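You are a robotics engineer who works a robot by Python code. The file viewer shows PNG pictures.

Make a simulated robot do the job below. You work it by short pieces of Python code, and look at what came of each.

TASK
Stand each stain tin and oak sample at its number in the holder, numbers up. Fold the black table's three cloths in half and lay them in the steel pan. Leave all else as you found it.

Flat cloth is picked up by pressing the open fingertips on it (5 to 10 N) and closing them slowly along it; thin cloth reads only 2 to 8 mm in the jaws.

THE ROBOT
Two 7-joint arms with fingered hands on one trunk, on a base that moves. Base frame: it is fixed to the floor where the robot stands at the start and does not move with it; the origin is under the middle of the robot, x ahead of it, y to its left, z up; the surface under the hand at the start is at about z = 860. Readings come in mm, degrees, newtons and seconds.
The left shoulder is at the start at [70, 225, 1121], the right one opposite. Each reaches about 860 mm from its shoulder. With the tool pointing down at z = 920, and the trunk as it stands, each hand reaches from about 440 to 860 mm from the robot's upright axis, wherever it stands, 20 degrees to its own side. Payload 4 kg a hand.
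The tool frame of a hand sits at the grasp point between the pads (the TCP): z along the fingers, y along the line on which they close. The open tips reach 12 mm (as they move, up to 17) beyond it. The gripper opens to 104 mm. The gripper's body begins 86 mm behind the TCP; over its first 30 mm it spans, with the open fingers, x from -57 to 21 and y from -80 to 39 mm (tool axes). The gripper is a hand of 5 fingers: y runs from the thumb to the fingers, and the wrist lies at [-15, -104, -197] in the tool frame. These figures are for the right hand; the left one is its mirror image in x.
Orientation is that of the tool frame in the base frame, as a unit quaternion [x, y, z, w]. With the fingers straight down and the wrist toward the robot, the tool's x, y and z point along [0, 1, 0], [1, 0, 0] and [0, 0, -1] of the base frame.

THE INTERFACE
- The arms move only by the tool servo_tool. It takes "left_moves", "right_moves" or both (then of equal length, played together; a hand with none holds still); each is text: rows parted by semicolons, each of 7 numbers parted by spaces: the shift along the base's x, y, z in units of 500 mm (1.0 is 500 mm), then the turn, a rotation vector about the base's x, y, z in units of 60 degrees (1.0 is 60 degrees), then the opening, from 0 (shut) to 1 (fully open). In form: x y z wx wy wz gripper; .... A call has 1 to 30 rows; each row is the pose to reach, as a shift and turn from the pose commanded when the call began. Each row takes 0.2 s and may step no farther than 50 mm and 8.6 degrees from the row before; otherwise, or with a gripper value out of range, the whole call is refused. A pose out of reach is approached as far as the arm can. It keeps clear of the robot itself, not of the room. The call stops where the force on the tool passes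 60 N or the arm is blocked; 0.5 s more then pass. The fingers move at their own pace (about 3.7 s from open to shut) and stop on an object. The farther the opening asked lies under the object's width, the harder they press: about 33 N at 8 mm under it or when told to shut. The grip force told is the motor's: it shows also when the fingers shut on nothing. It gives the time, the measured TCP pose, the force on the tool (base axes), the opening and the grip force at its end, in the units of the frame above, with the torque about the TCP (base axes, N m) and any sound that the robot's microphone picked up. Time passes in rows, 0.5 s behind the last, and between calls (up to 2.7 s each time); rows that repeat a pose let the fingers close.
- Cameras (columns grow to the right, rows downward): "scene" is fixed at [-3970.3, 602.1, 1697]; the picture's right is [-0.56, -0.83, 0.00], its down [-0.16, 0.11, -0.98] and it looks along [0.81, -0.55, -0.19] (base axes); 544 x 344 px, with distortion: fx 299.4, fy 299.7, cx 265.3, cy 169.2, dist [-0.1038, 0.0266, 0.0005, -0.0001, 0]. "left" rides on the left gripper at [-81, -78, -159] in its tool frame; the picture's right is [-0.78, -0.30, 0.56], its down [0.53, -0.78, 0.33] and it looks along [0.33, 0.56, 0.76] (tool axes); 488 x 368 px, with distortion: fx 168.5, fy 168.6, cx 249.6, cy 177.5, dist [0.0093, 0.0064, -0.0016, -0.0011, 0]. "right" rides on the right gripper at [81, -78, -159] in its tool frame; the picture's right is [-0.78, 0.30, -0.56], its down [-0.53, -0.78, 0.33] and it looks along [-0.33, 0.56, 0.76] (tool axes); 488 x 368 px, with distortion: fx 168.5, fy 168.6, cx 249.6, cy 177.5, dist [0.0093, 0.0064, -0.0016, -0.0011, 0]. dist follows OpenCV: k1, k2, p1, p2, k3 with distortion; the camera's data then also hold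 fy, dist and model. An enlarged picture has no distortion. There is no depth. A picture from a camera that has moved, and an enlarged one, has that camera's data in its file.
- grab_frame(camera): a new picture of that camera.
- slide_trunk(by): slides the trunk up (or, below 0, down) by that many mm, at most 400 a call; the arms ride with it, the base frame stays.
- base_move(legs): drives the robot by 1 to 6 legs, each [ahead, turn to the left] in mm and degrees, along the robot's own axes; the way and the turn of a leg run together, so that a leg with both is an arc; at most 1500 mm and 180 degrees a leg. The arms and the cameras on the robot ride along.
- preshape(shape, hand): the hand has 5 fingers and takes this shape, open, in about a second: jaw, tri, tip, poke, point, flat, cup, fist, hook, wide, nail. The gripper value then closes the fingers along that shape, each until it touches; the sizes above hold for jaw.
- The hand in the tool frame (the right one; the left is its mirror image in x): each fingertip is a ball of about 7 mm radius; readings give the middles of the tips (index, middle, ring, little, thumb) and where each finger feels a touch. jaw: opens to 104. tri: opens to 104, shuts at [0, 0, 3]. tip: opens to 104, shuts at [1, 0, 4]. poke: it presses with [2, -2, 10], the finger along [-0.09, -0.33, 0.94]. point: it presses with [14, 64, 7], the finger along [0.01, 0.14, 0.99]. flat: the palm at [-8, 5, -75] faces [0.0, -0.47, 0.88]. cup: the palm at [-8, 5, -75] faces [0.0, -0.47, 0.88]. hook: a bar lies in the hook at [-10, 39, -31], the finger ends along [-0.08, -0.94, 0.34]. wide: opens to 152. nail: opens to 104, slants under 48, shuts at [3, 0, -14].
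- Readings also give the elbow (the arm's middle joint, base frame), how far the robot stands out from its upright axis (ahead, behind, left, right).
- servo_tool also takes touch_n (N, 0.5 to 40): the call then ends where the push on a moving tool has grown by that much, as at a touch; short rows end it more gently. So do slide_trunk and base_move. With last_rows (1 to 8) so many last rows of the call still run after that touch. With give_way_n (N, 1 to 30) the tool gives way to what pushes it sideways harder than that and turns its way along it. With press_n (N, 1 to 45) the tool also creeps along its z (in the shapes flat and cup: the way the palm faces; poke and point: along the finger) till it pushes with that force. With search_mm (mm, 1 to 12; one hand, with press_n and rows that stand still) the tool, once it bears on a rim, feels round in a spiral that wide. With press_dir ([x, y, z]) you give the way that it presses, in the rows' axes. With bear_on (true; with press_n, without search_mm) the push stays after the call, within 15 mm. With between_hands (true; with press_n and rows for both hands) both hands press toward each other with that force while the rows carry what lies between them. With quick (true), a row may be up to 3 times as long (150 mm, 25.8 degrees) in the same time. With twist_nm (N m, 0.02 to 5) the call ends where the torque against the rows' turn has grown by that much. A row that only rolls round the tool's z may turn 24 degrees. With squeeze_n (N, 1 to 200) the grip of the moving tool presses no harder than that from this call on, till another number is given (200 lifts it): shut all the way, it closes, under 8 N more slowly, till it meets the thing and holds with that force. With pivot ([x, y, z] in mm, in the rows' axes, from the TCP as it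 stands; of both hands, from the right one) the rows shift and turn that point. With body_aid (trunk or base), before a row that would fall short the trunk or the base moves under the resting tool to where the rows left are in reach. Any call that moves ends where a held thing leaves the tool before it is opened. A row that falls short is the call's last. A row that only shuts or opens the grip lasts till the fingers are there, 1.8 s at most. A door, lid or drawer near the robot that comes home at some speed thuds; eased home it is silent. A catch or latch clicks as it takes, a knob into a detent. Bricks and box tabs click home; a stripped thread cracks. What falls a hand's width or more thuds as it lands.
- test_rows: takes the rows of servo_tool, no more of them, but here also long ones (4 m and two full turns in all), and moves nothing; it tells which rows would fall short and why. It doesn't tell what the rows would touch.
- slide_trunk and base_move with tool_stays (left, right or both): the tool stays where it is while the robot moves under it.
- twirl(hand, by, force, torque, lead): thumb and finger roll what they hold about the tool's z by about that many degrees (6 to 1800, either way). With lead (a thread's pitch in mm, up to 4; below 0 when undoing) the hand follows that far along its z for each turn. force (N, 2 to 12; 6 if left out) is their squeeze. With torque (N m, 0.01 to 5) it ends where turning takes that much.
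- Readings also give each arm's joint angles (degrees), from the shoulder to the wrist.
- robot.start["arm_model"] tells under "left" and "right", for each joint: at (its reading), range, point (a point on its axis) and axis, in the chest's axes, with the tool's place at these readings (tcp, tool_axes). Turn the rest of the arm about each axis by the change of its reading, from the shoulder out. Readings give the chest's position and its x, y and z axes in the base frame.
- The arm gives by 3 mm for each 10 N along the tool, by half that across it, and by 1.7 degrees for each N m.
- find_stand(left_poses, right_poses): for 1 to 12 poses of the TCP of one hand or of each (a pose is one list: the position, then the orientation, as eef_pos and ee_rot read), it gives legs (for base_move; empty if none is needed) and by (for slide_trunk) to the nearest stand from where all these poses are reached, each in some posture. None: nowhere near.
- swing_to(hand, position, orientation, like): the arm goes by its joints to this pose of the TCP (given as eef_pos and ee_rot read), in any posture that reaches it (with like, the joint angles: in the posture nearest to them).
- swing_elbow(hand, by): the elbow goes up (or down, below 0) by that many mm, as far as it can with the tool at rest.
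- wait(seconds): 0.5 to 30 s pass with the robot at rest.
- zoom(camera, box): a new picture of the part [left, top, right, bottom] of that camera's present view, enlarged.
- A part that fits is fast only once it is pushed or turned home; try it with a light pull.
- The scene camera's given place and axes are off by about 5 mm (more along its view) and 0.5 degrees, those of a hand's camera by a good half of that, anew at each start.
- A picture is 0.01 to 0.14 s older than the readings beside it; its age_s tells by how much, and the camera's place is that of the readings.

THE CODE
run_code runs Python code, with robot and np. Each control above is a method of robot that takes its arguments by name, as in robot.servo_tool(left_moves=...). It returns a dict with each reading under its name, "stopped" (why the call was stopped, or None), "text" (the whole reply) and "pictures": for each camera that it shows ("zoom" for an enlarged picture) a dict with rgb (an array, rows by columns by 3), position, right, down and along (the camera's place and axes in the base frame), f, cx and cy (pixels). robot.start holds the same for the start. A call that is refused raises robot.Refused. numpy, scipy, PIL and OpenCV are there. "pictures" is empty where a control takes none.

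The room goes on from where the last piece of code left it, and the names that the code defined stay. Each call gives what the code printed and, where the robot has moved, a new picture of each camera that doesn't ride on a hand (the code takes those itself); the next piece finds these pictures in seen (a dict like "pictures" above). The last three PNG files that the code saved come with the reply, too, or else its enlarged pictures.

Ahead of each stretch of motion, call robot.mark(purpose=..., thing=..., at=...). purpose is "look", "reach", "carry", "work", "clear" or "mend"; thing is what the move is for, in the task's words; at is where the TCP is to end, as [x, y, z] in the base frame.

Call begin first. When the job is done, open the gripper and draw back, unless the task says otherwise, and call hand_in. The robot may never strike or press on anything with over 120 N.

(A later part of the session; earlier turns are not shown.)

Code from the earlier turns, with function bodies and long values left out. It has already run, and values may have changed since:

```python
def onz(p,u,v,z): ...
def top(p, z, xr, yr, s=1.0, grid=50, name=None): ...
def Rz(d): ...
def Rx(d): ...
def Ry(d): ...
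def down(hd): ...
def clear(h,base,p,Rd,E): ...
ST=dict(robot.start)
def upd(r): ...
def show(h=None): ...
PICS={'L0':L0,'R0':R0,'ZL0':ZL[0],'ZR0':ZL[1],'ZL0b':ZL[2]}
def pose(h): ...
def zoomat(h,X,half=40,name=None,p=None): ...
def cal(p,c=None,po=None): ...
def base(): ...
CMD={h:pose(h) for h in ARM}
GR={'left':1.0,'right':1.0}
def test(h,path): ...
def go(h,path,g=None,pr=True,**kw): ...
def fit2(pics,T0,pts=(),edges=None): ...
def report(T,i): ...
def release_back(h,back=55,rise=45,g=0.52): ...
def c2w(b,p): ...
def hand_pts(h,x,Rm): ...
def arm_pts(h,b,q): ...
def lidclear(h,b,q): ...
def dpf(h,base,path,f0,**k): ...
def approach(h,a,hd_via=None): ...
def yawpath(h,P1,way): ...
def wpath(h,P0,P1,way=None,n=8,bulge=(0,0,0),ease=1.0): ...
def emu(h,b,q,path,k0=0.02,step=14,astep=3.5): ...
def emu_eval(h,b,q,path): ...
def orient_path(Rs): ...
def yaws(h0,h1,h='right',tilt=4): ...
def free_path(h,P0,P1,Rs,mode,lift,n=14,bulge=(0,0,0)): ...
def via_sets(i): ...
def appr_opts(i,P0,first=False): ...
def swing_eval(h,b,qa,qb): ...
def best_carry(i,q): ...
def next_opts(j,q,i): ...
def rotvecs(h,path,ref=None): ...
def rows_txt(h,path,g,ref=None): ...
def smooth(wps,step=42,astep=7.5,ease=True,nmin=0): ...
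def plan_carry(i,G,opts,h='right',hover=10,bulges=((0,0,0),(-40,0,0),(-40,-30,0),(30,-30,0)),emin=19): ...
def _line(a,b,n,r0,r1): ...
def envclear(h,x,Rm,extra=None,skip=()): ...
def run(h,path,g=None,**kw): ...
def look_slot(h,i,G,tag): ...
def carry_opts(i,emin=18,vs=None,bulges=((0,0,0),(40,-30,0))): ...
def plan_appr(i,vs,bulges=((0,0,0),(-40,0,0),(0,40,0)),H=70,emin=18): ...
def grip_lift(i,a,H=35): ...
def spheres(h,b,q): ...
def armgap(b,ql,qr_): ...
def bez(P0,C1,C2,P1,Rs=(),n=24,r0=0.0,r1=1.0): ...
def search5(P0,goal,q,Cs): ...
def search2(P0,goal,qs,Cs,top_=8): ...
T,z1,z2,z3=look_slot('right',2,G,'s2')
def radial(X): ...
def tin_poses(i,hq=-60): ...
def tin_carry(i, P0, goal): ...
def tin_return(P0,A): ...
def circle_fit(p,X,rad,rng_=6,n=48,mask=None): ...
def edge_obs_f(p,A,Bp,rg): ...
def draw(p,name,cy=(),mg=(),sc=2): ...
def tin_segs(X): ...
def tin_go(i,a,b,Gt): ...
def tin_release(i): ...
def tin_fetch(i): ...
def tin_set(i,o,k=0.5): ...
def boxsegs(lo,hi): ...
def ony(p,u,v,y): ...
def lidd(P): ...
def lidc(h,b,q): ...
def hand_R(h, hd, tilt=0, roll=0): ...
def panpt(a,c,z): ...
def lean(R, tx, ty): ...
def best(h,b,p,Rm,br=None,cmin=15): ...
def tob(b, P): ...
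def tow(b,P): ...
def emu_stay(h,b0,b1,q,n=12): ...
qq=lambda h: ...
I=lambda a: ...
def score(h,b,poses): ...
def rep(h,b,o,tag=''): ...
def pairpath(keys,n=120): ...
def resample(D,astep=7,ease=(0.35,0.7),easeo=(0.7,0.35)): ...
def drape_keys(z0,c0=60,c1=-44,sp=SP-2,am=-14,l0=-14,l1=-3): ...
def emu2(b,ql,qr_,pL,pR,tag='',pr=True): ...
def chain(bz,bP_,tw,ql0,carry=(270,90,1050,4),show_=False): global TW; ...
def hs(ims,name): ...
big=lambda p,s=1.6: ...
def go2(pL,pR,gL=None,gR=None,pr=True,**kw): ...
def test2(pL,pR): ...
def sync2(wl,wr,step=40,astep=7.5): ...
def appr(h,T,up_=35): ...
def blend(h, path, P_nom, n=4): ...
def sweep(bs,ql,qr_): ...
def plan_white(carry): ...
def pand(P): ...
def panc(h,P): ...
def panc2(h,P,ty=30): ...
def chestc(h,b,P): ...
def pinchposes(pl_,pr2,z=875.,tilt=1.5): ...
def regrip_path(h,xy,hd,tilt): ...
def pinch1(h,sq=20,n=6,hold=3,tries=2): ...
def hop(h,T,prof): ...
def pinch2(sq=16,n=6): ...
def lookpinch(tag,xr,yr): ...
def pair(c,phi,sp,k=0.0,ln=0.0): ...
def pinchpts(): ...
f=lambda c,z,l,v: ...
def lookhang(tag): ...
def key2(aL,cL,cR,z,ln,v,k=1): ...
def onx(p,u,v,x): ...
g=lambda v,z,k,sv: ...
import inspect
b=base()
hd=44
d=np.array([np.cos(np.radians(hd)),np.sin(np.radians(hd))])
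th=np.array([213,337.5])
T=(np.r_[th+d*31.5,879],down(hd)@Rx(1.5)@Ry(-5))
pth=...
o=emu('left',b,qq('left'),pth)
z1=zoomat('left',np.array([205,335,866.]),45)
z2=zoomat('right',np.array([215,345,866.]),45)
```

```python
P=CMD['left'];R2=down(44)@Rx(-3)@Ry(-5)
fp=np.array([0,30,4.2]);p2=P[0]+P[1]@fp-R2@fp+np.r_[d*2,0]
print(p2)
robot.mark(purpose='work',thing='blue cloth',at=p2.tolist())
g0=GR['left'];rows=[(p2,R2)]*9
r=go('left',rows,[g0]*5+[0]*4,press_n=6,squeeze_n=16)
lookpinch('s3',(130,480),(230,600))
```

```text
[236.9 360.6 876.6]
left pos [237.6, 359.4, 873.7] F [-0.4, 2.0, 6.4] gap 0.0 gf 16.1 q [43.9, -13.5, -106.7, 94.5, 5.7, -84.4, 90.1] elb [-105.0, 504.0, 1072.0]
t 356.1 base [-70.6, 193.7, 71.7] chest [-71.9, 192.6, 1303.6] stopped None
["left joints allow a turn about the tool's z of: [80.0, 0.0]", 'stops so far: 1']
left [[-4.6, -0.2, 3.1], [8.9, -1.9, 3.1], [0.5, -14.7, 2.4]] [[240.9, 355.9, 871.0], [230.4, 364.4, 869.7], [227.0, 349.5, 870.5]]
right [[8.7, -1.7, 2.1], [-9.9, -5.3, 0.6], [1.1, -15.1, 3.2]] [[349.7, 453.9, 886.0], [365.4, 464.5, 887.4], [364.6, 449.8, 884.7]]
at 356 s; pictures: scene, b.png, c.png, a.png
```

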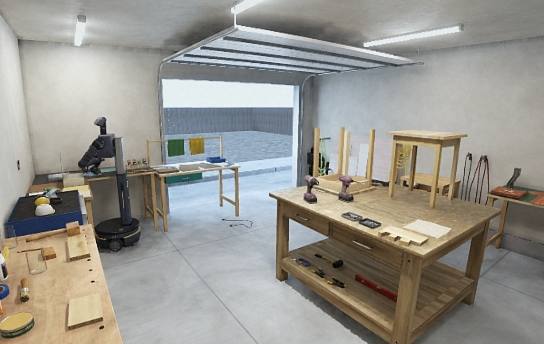

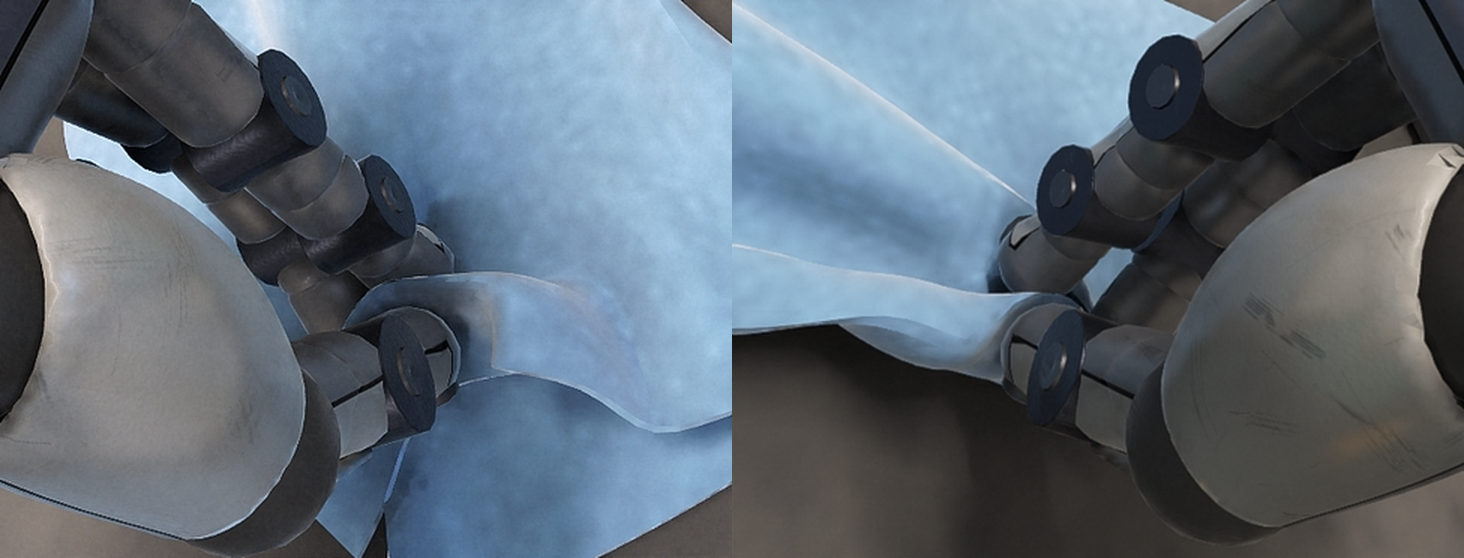

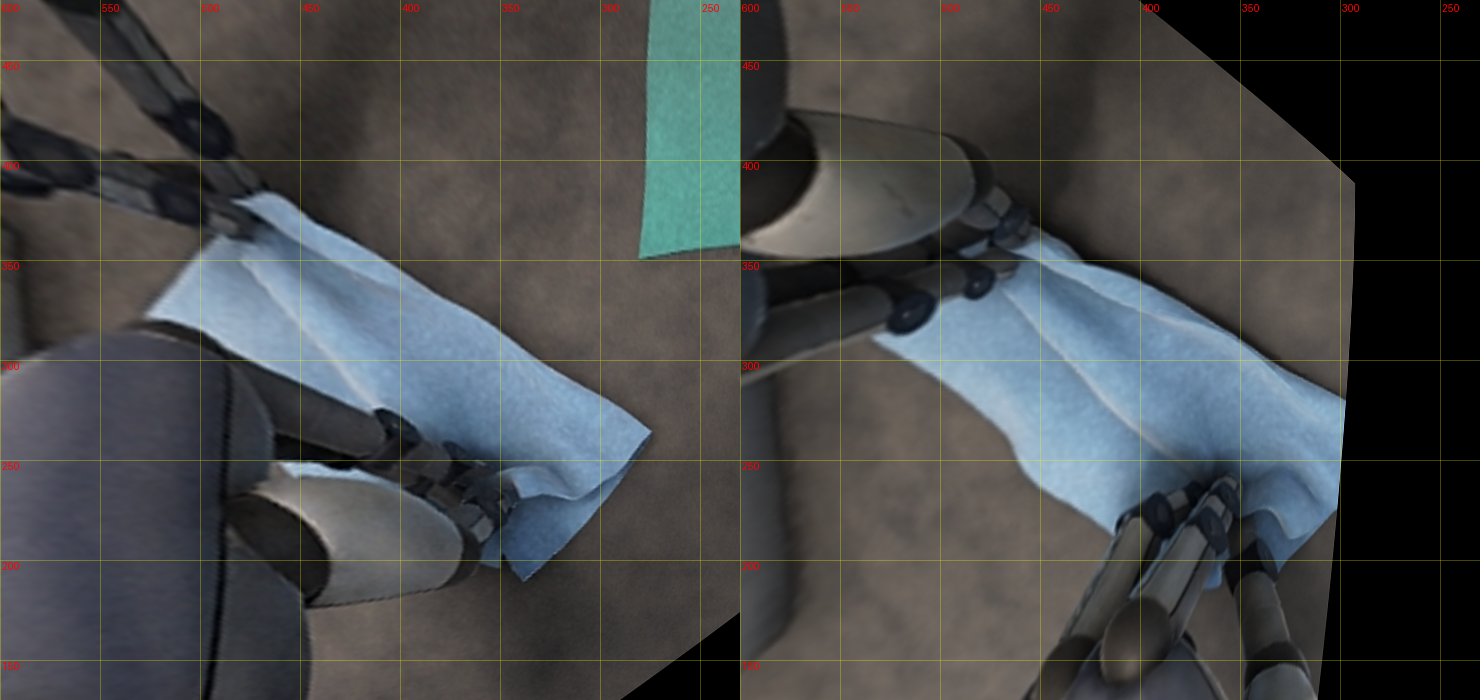

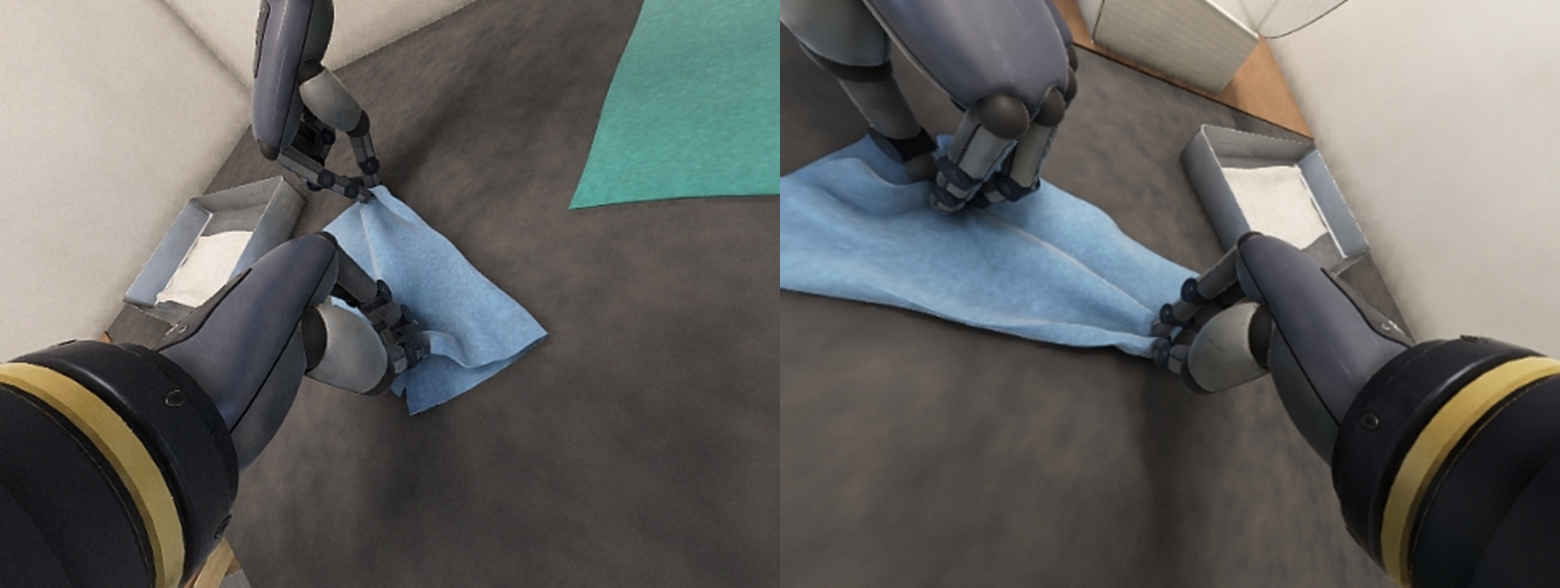

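```python
P=CMD['left'];U2=np.array([np.cos(np.radians(57)),np.sin(np.radians(57)),0]);V2=np.array([U2[1],-U2[0],0])
R3=down(30)@Rx(-3)@Ry(-3)
T=(P[0]+[0,0,48]+U2*6+V2*0,R3)
pth=hop('left',T,[(0,P[0][2]+5),(0.1,P[0][2]+13),(0.4,P[0][2]+24),(0.75,P[0][2]+37),(1,P[0][2]+48)])
robot.mark(purpose='work',thing='blue cloth',at=T[0].tolist())
r=go('left',pth,0)
lookpinch('s4',(130,480),(230,600))
```

```text
left pos [239.9, 364.1, 920.1] F [-0.9, 1.3, 0.8] gap 0.0 gf 16.2 q [40.5, -10.2, -95.8, 101.6, 7.0, -83.3, 66.0] elb [-125.0, 502.0, 1057.0]
t 357.6 base [-70.6, 193.7, 71.7] chest [-71.5, 192.9, 1302.9] stopped None
["left joints allow a turn about the tool's z of: [110.0, 0.0]", 'stops so far: 1']
left [[-4.6, -0.2, 3.1], [8.9, -1.9, 3.1], [0.8, -12.3, 2.0]] [[242.2, 360.0, 917.2], [234.1, 370.8, 916.5], [229.0, 358.6, 917.4]]
right [[8.7, -1.7, 2.1], [-9.9, -5.3, 0.6], [1.1, -15.1, 3.2]] [[350.2, 454.2, 886.2], [365.9, 464.8, 887.6], [365.1, 450.1, 884.9]]
at 358 s; pictures: scene, b.png, c.png, a.png
```

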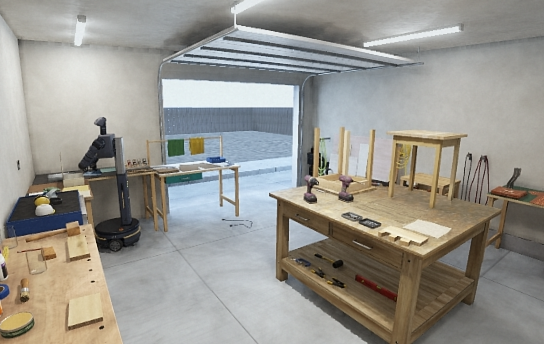

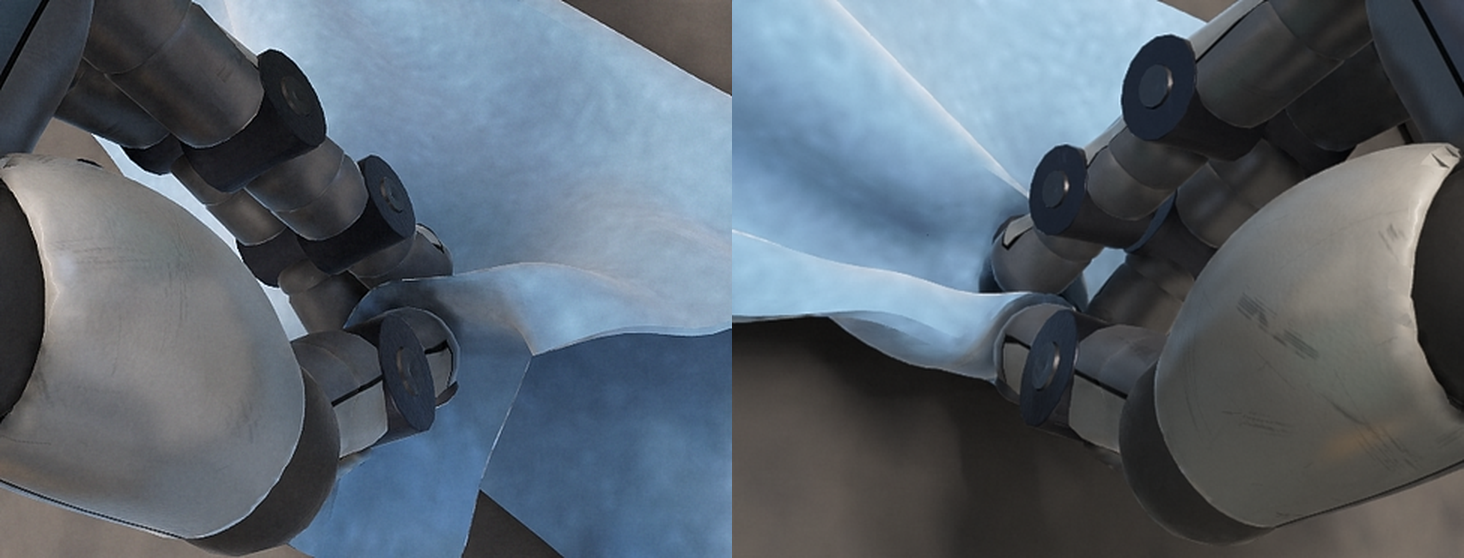

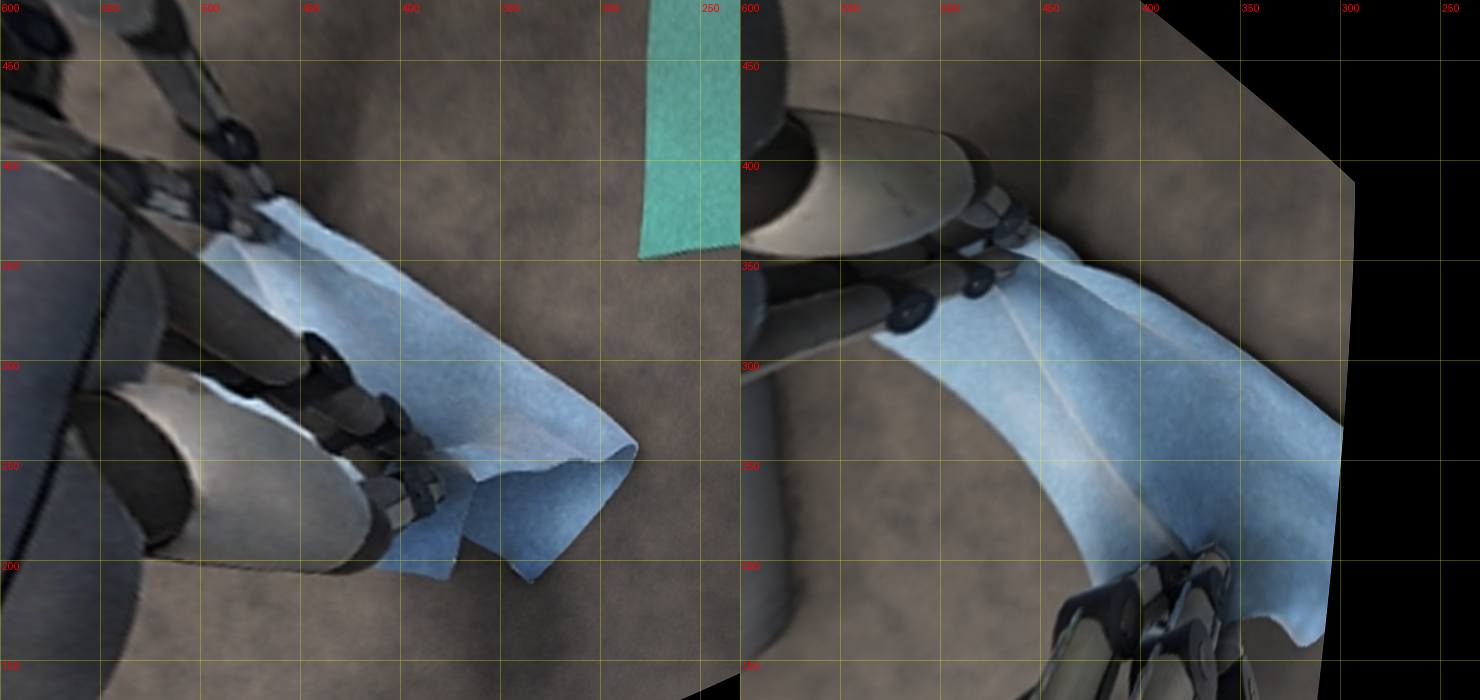

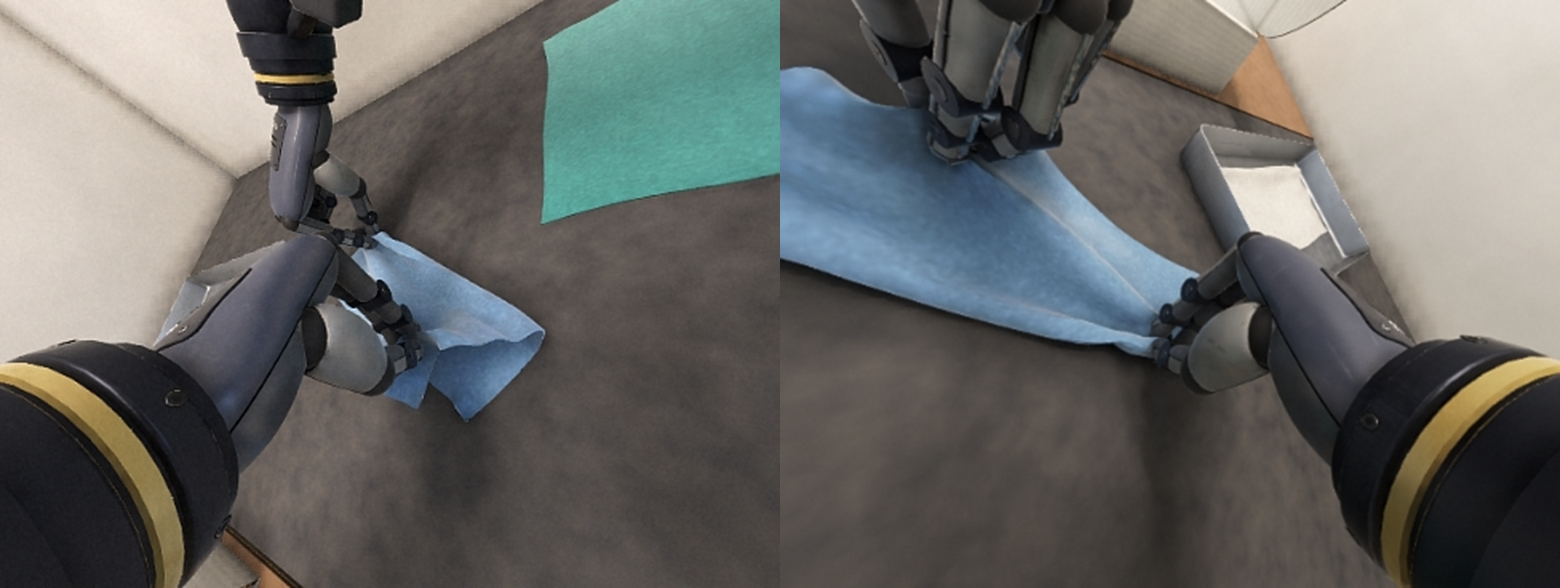

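```python
B0=np.array([188,335,0.]);U3=np.array([np.cos(np.radians(52)),np.sin(np.radians(52)),0]);V3=np.array([U3[1],-U3[0],0])
uv=lambda p:I([(np.array(p)[:2]-B0[:2])@U3[:2],(np.array(p)[:2]-B0[:2])@V3[:2]])
OL=np.array([1.5,-6.5,2.5])
def PL(u,v,z,Rm): return (B0+U3*u+V3*v+[0,0,z]-Rm@OL,Rm)
print(uv(CMD['left'][0]+CMD['left'][1]@OL),uv([362,455]),uv([312,538]),uv([258,281]))
b=base()
for hd,ln in((20,-8),(10,-8),(10,-15),(0,-8)):
    Rm=down(hd)@Rx(-3)@Ry(ln);T=PL(48,88,924,Rm)
    pth=smooth([CMD['left'],PL(48,45,930,down((hd+30)/2)@Rx(-3)@Ry((ln-3)/2)),T],14,5)
    o=emu('left',b,qq('left'),pth);rep('left',b,o,str((hd,ln)));print('  ',len(pth),test('left',pth),round(armgap(b,o[-1,:7],qq('right'))),round(chestc('left',b,T)))
z1=zoomat('left',np.array([235,325,885.]),70,'s4z');hs([big(z1,2)],'a.png')
```

```text
[50, 20] [202, 63] [236, -27] [1, 88]
(20, -8) left err 0.3 mg 6 cl 19 lid 62 q [40, -17, -94, 92, 14, -72, 58] elb [-90, 481, 1066]
   7 left hand would fall short: row 4, 5, 6, 7 (row 4: the arm would meet the robot's body; short by 10.0 mm and 1.0 degrees; no clear posture reaches the last pose from here; it does with the base -100.0 mm ahead and 0.0 to the left; it does with the tool turned by [5.0, -14.0, 2.0] degrees about the base axes; with body_aid the robot looks for a place from which the rows are in reach) 32 61
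(10, -8) left err 0.6 mg 7 cl 31 lid 63 q [43, -16, -94, 91, 22, -66, 49] elb [-92, 497, 1075]
   7 left hand would fall short: row 7 (row 7: the arm would meet the robot's body; short by 5.0 mm and 1.0 degrees; no clear posture reaches the last pose from here; it does with the base -100.0 mm ahead and 0.0 to the left; it does with the tool turned by [2.0, -15.0, 2.0] degrees about the base axes; with body_aid the robot looks for a place from which the rows are in reach) 31 75
(10, -15) left err 1.3 mg 10 cl 33 lid 62 q [43, -13, -92, 91, 27, -60, 48] elb [-105, 505, 1071]
   7 every row is in reach 32 90
(0, -8) left err 0.4 mg 8 cl 35 lid 63 q [46, -15, -94, 90, 31, -60, 38] elb [-91, 511, 1086]
   8 every row is in reach 32 86
at 358 s; pictures: scene, a.png
```

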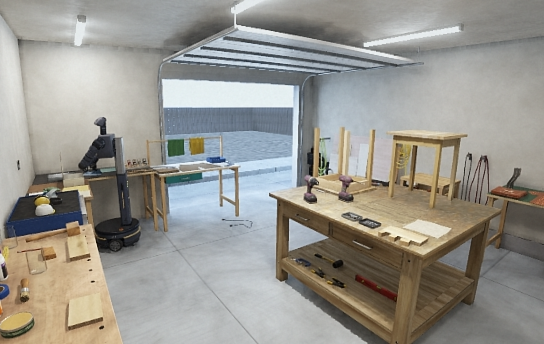

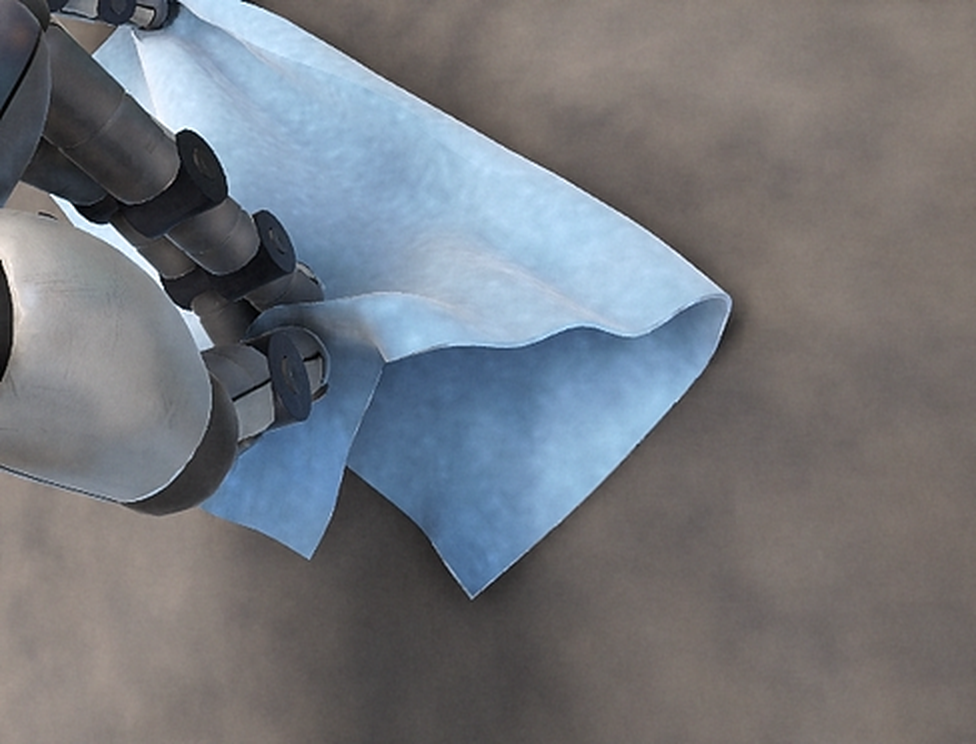

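```python
ks=[(49,28,925,27,-4),(48,39,933,23,-6),(47,52,938,18,-8),(47,66,938,13,-11),(46,79,934,9,-13),(46,89,928,6,-14),(46,93,924,5,-15)]
pth=[PL(u,v,z,down(hd)@Rx(-3)@Ry(ln)) for u,v,z,hd,ln in ks]
o=emu('left',b,qq('left'),pth);rep('left',b,o,'');t=test('left',pth);print(t,round(armgap(b,o[-1,:7],qq('right'))))
if t.startswith('every'):
    robot.mark(purpose='work',thing='blue cloth',at=pth[-1][0].tolist())
    r=go('left',pth,0)
    lookpinch('s5',(130,480),(200,600))
    z1=zoomat('left',np.array([255,305,885.]),70,'s5z');hs([big(z1,2)],'b.png')
```

```text
left err 1.2 mg 9 cl 34 lid 64 q [44, -14, -92, 90, 32, -58, 42] elb [-100, 507, 1077]
every row is in reach 30
left pos [294.9, 314.2, 925.0] F [-1.6, 1.9, 0.7] gap 0.0 gf 16.2 q [45.1, -14.0, -92.9, 89.6, 32.2, -57.3, 43.1] elb [-100.0, 510.0, 1079.0]
t 359.5 base [-70.6, 193.7, 71.7] chest [-71.9, 192.9, 1302.7] stopped None
["left joints allow a turn about the tool's z of: [50.0, 0.0]", 'stops so far: 1']
left [[-4.6, -0.2, 3.1], [8.9, -1.9, 3.1], [0.8, -12.3, 2.0]] [[295.3, 309.0, 923.2], [292.6, 321.8, 919.6], [282.8, 313.4, 922.2]]
right [[8.7, -1.7, 2.1], [-9.9, -5.3, 0.6], [1.1, -15.1, 3.2]] [[349.8, 453.9, 886.0], [365.5, 464.5, 887.4], [364.7, 449.8, 884.7]]
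at 359 s; pictures: scene, c.png, a.png, b.png
```

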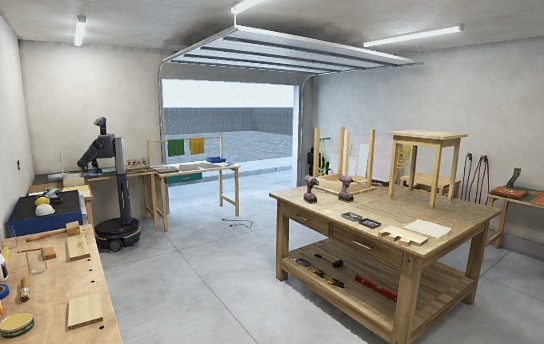

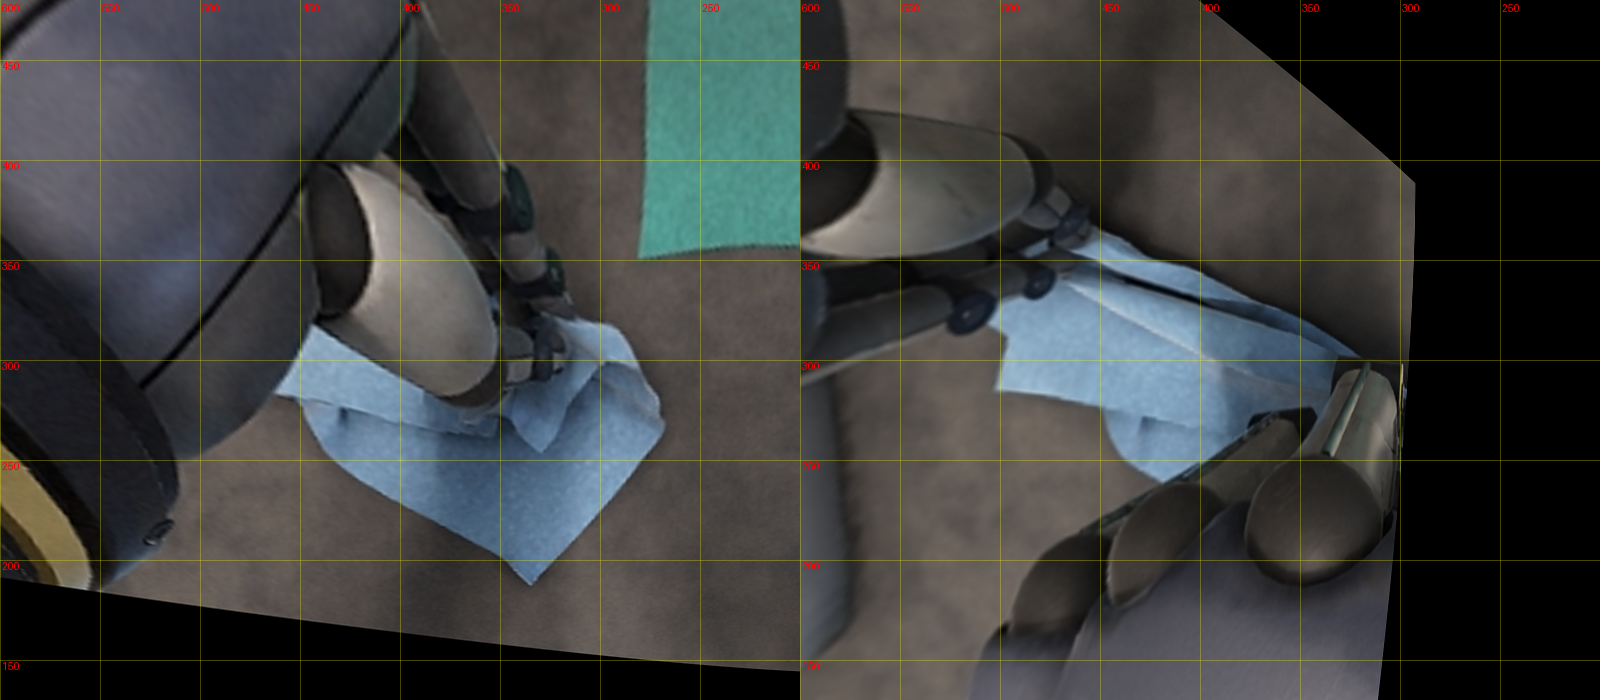

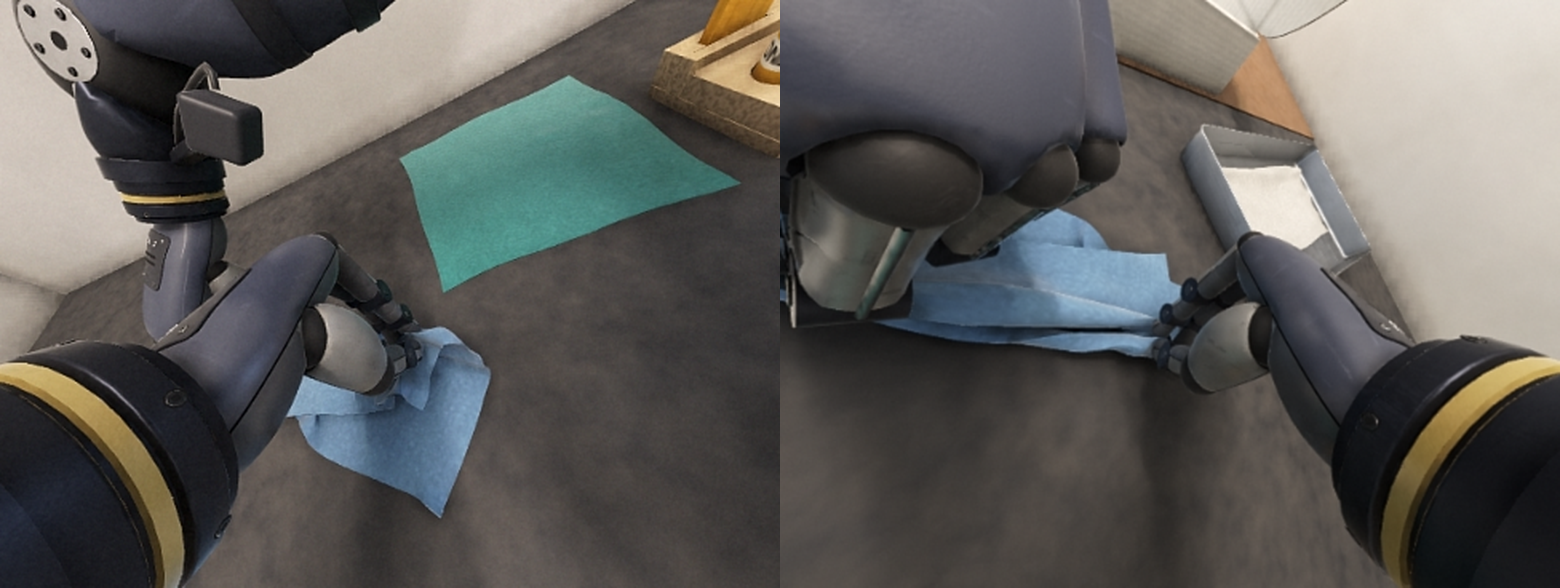

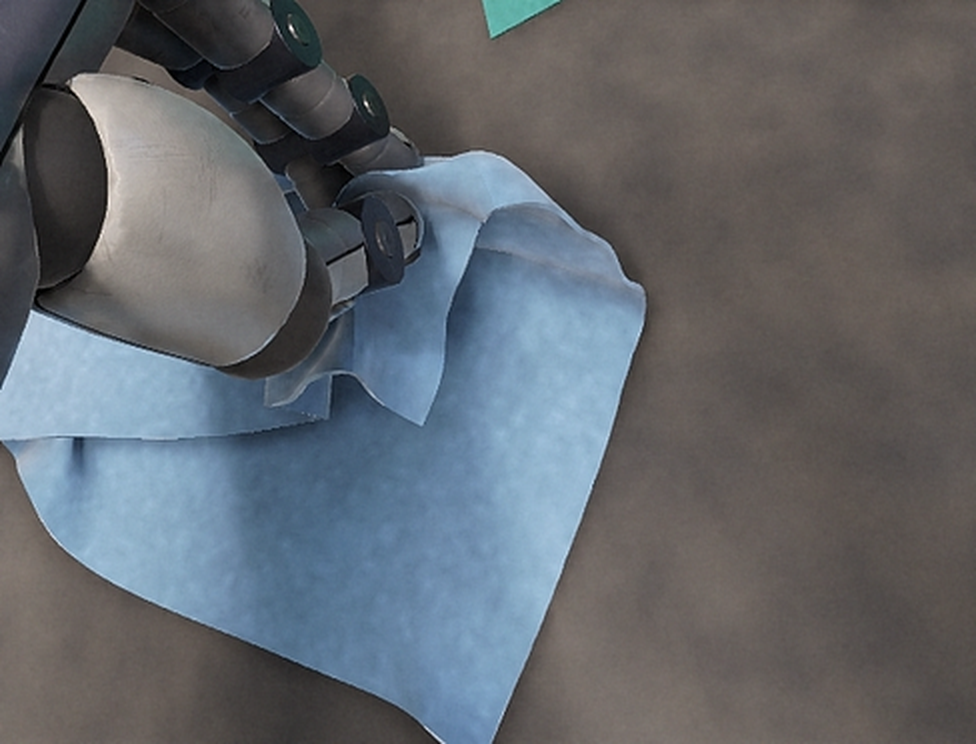

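```python
z=cal(PICS['s5z']);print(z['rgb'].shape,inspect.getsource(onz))
for px in [(478,250),(560,268),(640,295),(643,325),(490,743),(485,152),(600,240),(530,205),(422,424)]:
    out=[]
    for zz in (862,872,885,900):
        p=onz(z,np.array(px)/2,zz);out.append((zz,uv(p)))
    print(px,out)
z2=zoomat('left',np.array([285,285,880.]),32,'s5y');z3=zoomat('right',np.array([320,370,875.]),90);hs([big(z2,1.6),big(z3,1.6)],'a.png')
```

```text
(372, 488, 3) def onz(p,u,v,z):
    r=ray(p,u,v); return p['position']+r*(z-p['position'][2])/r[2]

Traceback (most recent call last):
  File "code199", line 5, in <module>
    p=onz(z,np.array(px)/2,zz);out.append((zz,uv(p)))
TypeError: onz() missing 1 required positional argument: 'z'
at 359 s; pictures: none, as the robot has not moved
```

```python
for px in [(478,250),(560,268),(640,295),(643,325),(490,743),(485,152),(600,240),(530,205),(422,424)]:
    out=[]
    for zz in (862,872,885,900):
        p=onz(z,px[0]/2,px[1]/2,zz);out.append((zz,uv(p)))
    print(px,out)
z2=zoomat('left',np.array([285,285,880.]),32,'s5y');z3=zoomat('right',np.array([320,420,875.]),90);hs([big(z2,1.6),big(z3,1.6)],'a.png')
```

```text
(478, 250) [(862, [38, 100]), (872, [35, 98]), (885, [31, 96]), (900, [26, 93])]
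(560, 268) [(862, [16, 103]), (872, [14, 101]), (885, [11, 98]), (900, [8, 95])]
(640, 295) [(862, [-4, 103]), (872, [-5, 101]), (885, [-7, 99]), (900, [-9, 96])]
(643, 325) [(862, [-6, 97]), (872, [-7, 95]), (885, [-9, 93]), (900, [-11, 90])]
(490, 743) [(862, [-1, 6]), (872, [-2, 8]), (885, [-4, 11]), (900, [-7, 14])]
(485, 152) [(862, [46, 126]), (872, [42, 123]), (885, [38, 120]), (900, [32, 115])]
(600, 240) [(862, [9, 113]), (872, [7, 110]), (885, [5, 107]), (900, [2, 104])]
(530, 205) [(862, [29, 116]), (872, [26, 113]), (885, [23, 110]), (900, [18, 106])]
(422, 424) [(862, [36, 55]), (872, [33, 55]), (885, [29, 55]), (900, [24, 55])]
at 359 s; pictures: a.png
```

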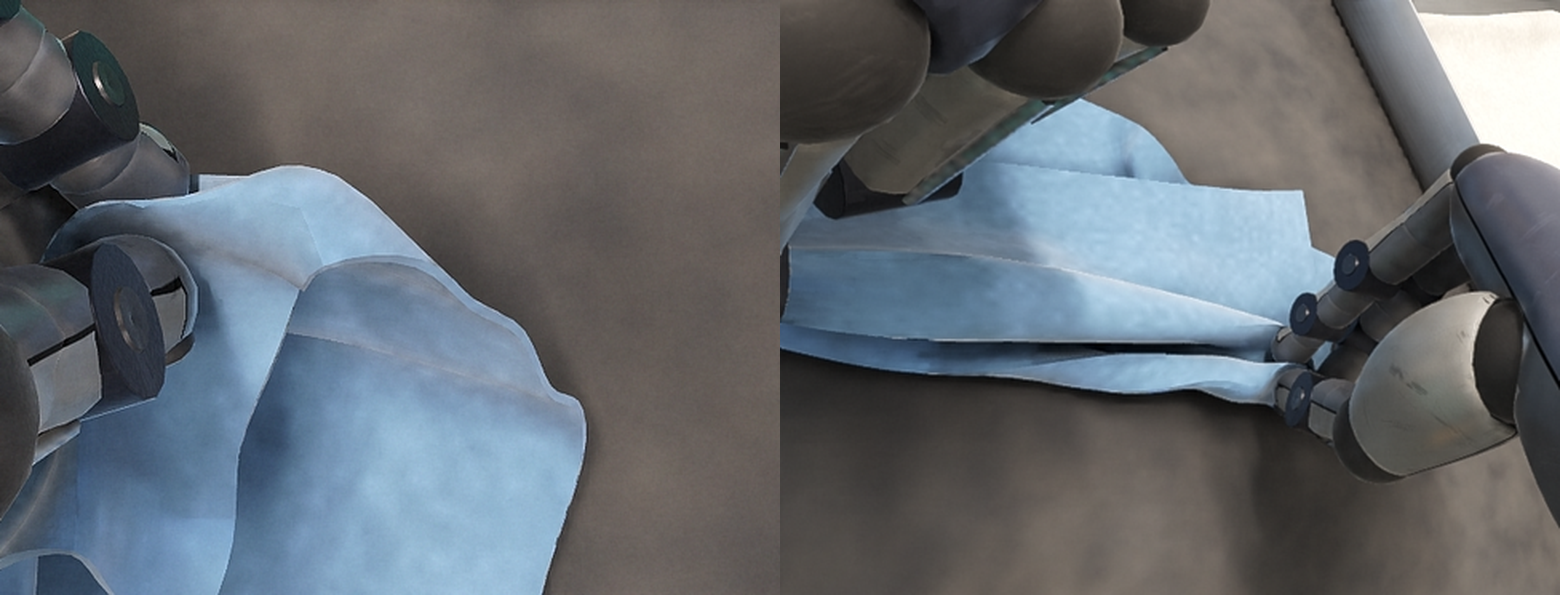

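```python
ks=[(46,97,918,4,-15),(46,103,908,2,-15),(46,106,898,1,-15),(46,107,893,0,-15)]
pth=[PL(u,v,z,down(hd)@Rx(-3)@Ry(ln)) for u,v,z,hd,ln in ks]
PR=CMD['right'];pr_=[(PR[0]+V3*s,PR[1]) for s in (3,10,17,20)]
emu2(b,qq('left'),qq('right'),pth,pr_);t=test2(pth,pr_);print(t)
if str(t).startswith('every'):
    robot.mark(purpose='work',thing='blue cloth',at=pth[-1][0].tolist())
    r=go2(pth,pr_)
    lookpinch('s6',(130,480),(200,600))
    z1=zoomat('left',np.array([280,290,875.]),70,'s6z');hs([big(z1,2)],'b.png')
```

```text
left err 0.6 mg 7 cl 28 lid 82 q [44, -16, -95, 82, 37, -51, 35] elb [-89, 500, 1079]
 right err 0.1 mg 36 cl 171 lid 274 q [-14, 53, 3, 107, 84, -66, -59] elb [407, 79, 1107]
   gap 35 min j4 [82, 107] min j2 [-16, 52]
left hand would fall short: row 3, 4 (row 3: the arm would meet the robot's body; short by 11.0 mm and 1.0 degrees; the last pose is in reach with the trunk moved by -50.0 mm; with body_aid the robot looks for a place from which the rows are in reach)
at 359 s; pictures: scene
```

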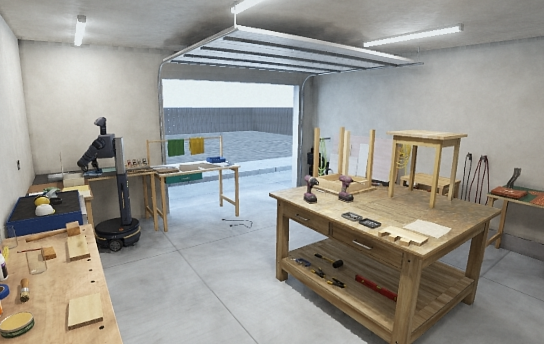

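```python
b=base()
for bh in (62,58):
    b1=(b[0],b[1],bh,b[3])
    ol=emu_stay('left',b,b1,qq('left'));orr=emu_stay('right',b,b1,qq('right'));ql=rep('left',b1,ol,'stay');qr=rep('right',b1,orr,'stay')
    ql2,qr2=emu2(b1,ql,qr,pth,pr_,'down')
    back=smooth([pth[-1],PL(44,75,905,down(15)@Rx(-3)@Ry(-8)),PL(42,48,878,down(35)@Rx(-3)@Ry(-3))],14,6)
    ql3,_=emu2(b1,ql2,qr2,back,[pr_[-1]]*len(back),'back')
    re=smooth([back[-1],PL(42,60,910,down(25)),PL(35,122,905,down(-38)),PL(35,122,872,down(-38))],25,7)
    emu2(b1,ql3,qr2,re,[pr_[-1]]*len(re),'repinch')
```

```text
stay left err 0.0 mg 10 cl 36 lid 74 q [45, -6, -89, 96, 27, -61, 49] elb [-83, 537, 1071]
stay right err 0.2 mg 37 cl 156 lid 271 q [8, 44, -16, 102, 75, -73, -56] elb [384, 92, 1067]
down left err 0.5 mg 15 cl 46 lid 75 q [45, -8, -91, 89, 32, -53, 42] elb [-73, 530, 1072]
down right err 0.1 mg 41 cl 153 lid 274 q [7, 46, -14, 101, 78, -74, -58] elb [389, 82, 1074]
   gap 35 min j4 [89, 101] min j2 [-8, 44]
back left err 1.7 mg 15 cl 29 lid 37 q [33, -8, -94, 97, -3, -86, 73] elb [-95, 484, 1031]
back right err 0.0 mg 41 cl 159 lid 289 q [7, 46, -14, 101, 78, -74, -58] elb [389, 82, 1074]
   gap 59 min j4 [91, 101] min j2 [-8, 46]
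repinch left err 0.8 mg 7 cl 28 lid 43 q [49, -16, -96, 76, 54, -50, -6] elb [-29, 516, 1099]
repinch right err 0.0 mg 41 cl 159 lid 289 q [7, 46, -14, 101, 78, -74, -58] elb [389, 82, 1074]
   gap 32 min j4 [76, 101] min j2 [-16, 46]
stay left err 0.1 mg 10 cl 36 lid 71 q [44, -2, -88, 99, 25, -62, 52] elb [-74, 549, 1068]
stay right err 0.3 mg 37 cl 148 lid 271 q [15, 40, -21, 99, 74, -76, -57] elb [375, 94, 1058]
down left err 0.5 mg 19 cl 54 lid 72 q [45, -4, -90, 91, 30, -54, 45] elb [-66, 542, 1069]
down right err 0.1 mg 39 cl 144 lid 274 q [14, 42, -19, 98, 76, -76, -59] elb [380, 85, 1064]
   gap 35 min j4 [91, 98] min j2 [-4, 40]
back left err 1.6 mg 17 cl 35 lid 33 q [33, -6, -93, 99, -4, -88, 75] elb [-86, 495, 1030]
back right err 0.0 mg 39 cl 149 lid 289 q [14, 42, -19, 98, 76, -76, -59] elb [380, 85, 1064]
   gap 59 min j4 [94, 98] min j2 [-6, 42]
repinch left err 0.8 mg 11 cl 35 lid 40 q [51, -12, -96, 80, 53, -50, -1] elb [-19, 533, 1102]
repinch right err 0.0 mg 39 cl 149 lid 289 q [14, 42, -19, 98, 76, -76, -59] elb [380, 85, 1064]
   gap 32 min j4 [80, 98] min j2 [-12, 42]
at 359 s; pictures: none, as the robot has not moved
```

```python
robot.mark(purpose='work',thing='blue cloth',at=pth[-1][0].tolist())
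r=upd(robot.base_move(legs=[[0,-15.5]],tool_stays='both'));show()
print(CMD['left'][0],CMD['right'][0])
for h in('left','right'):
    p,Rm=pose(h);CMD[h]=(p+[0,0,1.5],Rm)
b=base()
emu2(b,qq('left'),qq('right'),pth,pr_);t=test2(pth,pr_);print(t)
if str(t).startswith('every') and not r['stopped']:
    r=go2(pth,pr_)
    lookpinch('s6',(130,480),(200,600))
    z1=zoomat('left',np.array([280,290,875.]),70,'s6z');hs([big(z1,2)],'b.png')
```

```text
left pos [294.1, 316.1, 924.4] F [0.0, 1.3, -0.4] gap 0.0 gf 15.8 q [44.4, -0.9, -87.6, 100.1, 24.9, -61.7, 52.5] elb [-74.0, 555.0, 1068.0]
right pos [352.8, 464.5, 888.1] F [-0.1, -3.1, -1.1] gap 0.0 gf 15.1 q [16.9, 38.3, -23.0, 98.1, 72.9, -76.4, -56.9] elb [372.0, 98.0, 1056.0]
t 362.5 base [-69.3, 192.6, 56.5] chest [-71.7, 193.0, 1302.9] stopped None
[296.  313.7 927.1] [355.5 462.  890.1]
 left err 0.5 mg 20 cl 57 lid 72 q [45, -3, -90, 92, 29, -54, 46] elb [-63, 546, 1069]
 right err 0.1 mg 38 cl 143 lid 274 q [16, 41, -21, 98, 75, -77, -59] elb [378, 85, 1062]
   gap 35 min j4 [92, 98] min j2 [-3, 39]
every row is in reach
left pos [307.0, 304.6, 894.9] F [-1.3, 1.5, -0.6] gap 0.0 gf 16.0 q [44.1, -3.3, -89.6, 92.3, 28.4, -54.8, 46.4] elb [-64.0, 544.0, 1067.0]
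right pos [370.9, 449.8, 888.8] F [0.3, -0.9, -1.2] gap 0.0 gf 14.8 q [15.6, 40.6, -21.1, 97.3, 75.5, -76.5, -59.6] elb [377.0, 85.0, 1062.0]
t 363.8 base [-69.3, 192.6, 56.5] chest [-71.8, 192.8, 1302.9] stopped None
["left joints allow a turn about the tool's z of: [80.0, -30.0]", "right joints allow a turn about the tool's z of: [90.0, -150.0]", 'stops so far: 1']
left [[-4.6, -0.2, 3.1], [8.9, -1.9, 3.1], [0.8, -12.3, 2.0]] [[306.9, 299.4, 893.1], [305.3, 312.4, 889.5], [294.8, 304.8, 892.2]]
right [[9.5, -1.1, 1.6], [-9.9, -5.3, 0.6], [1.1, -15.1, 3.2]] [[365.0, 442.3, 887.2], [381.6, 453.1, 888.1], [380.8, 438.4, 885.4]]
at 364 s; pictures: scene, c.png, a.png, b.png
```

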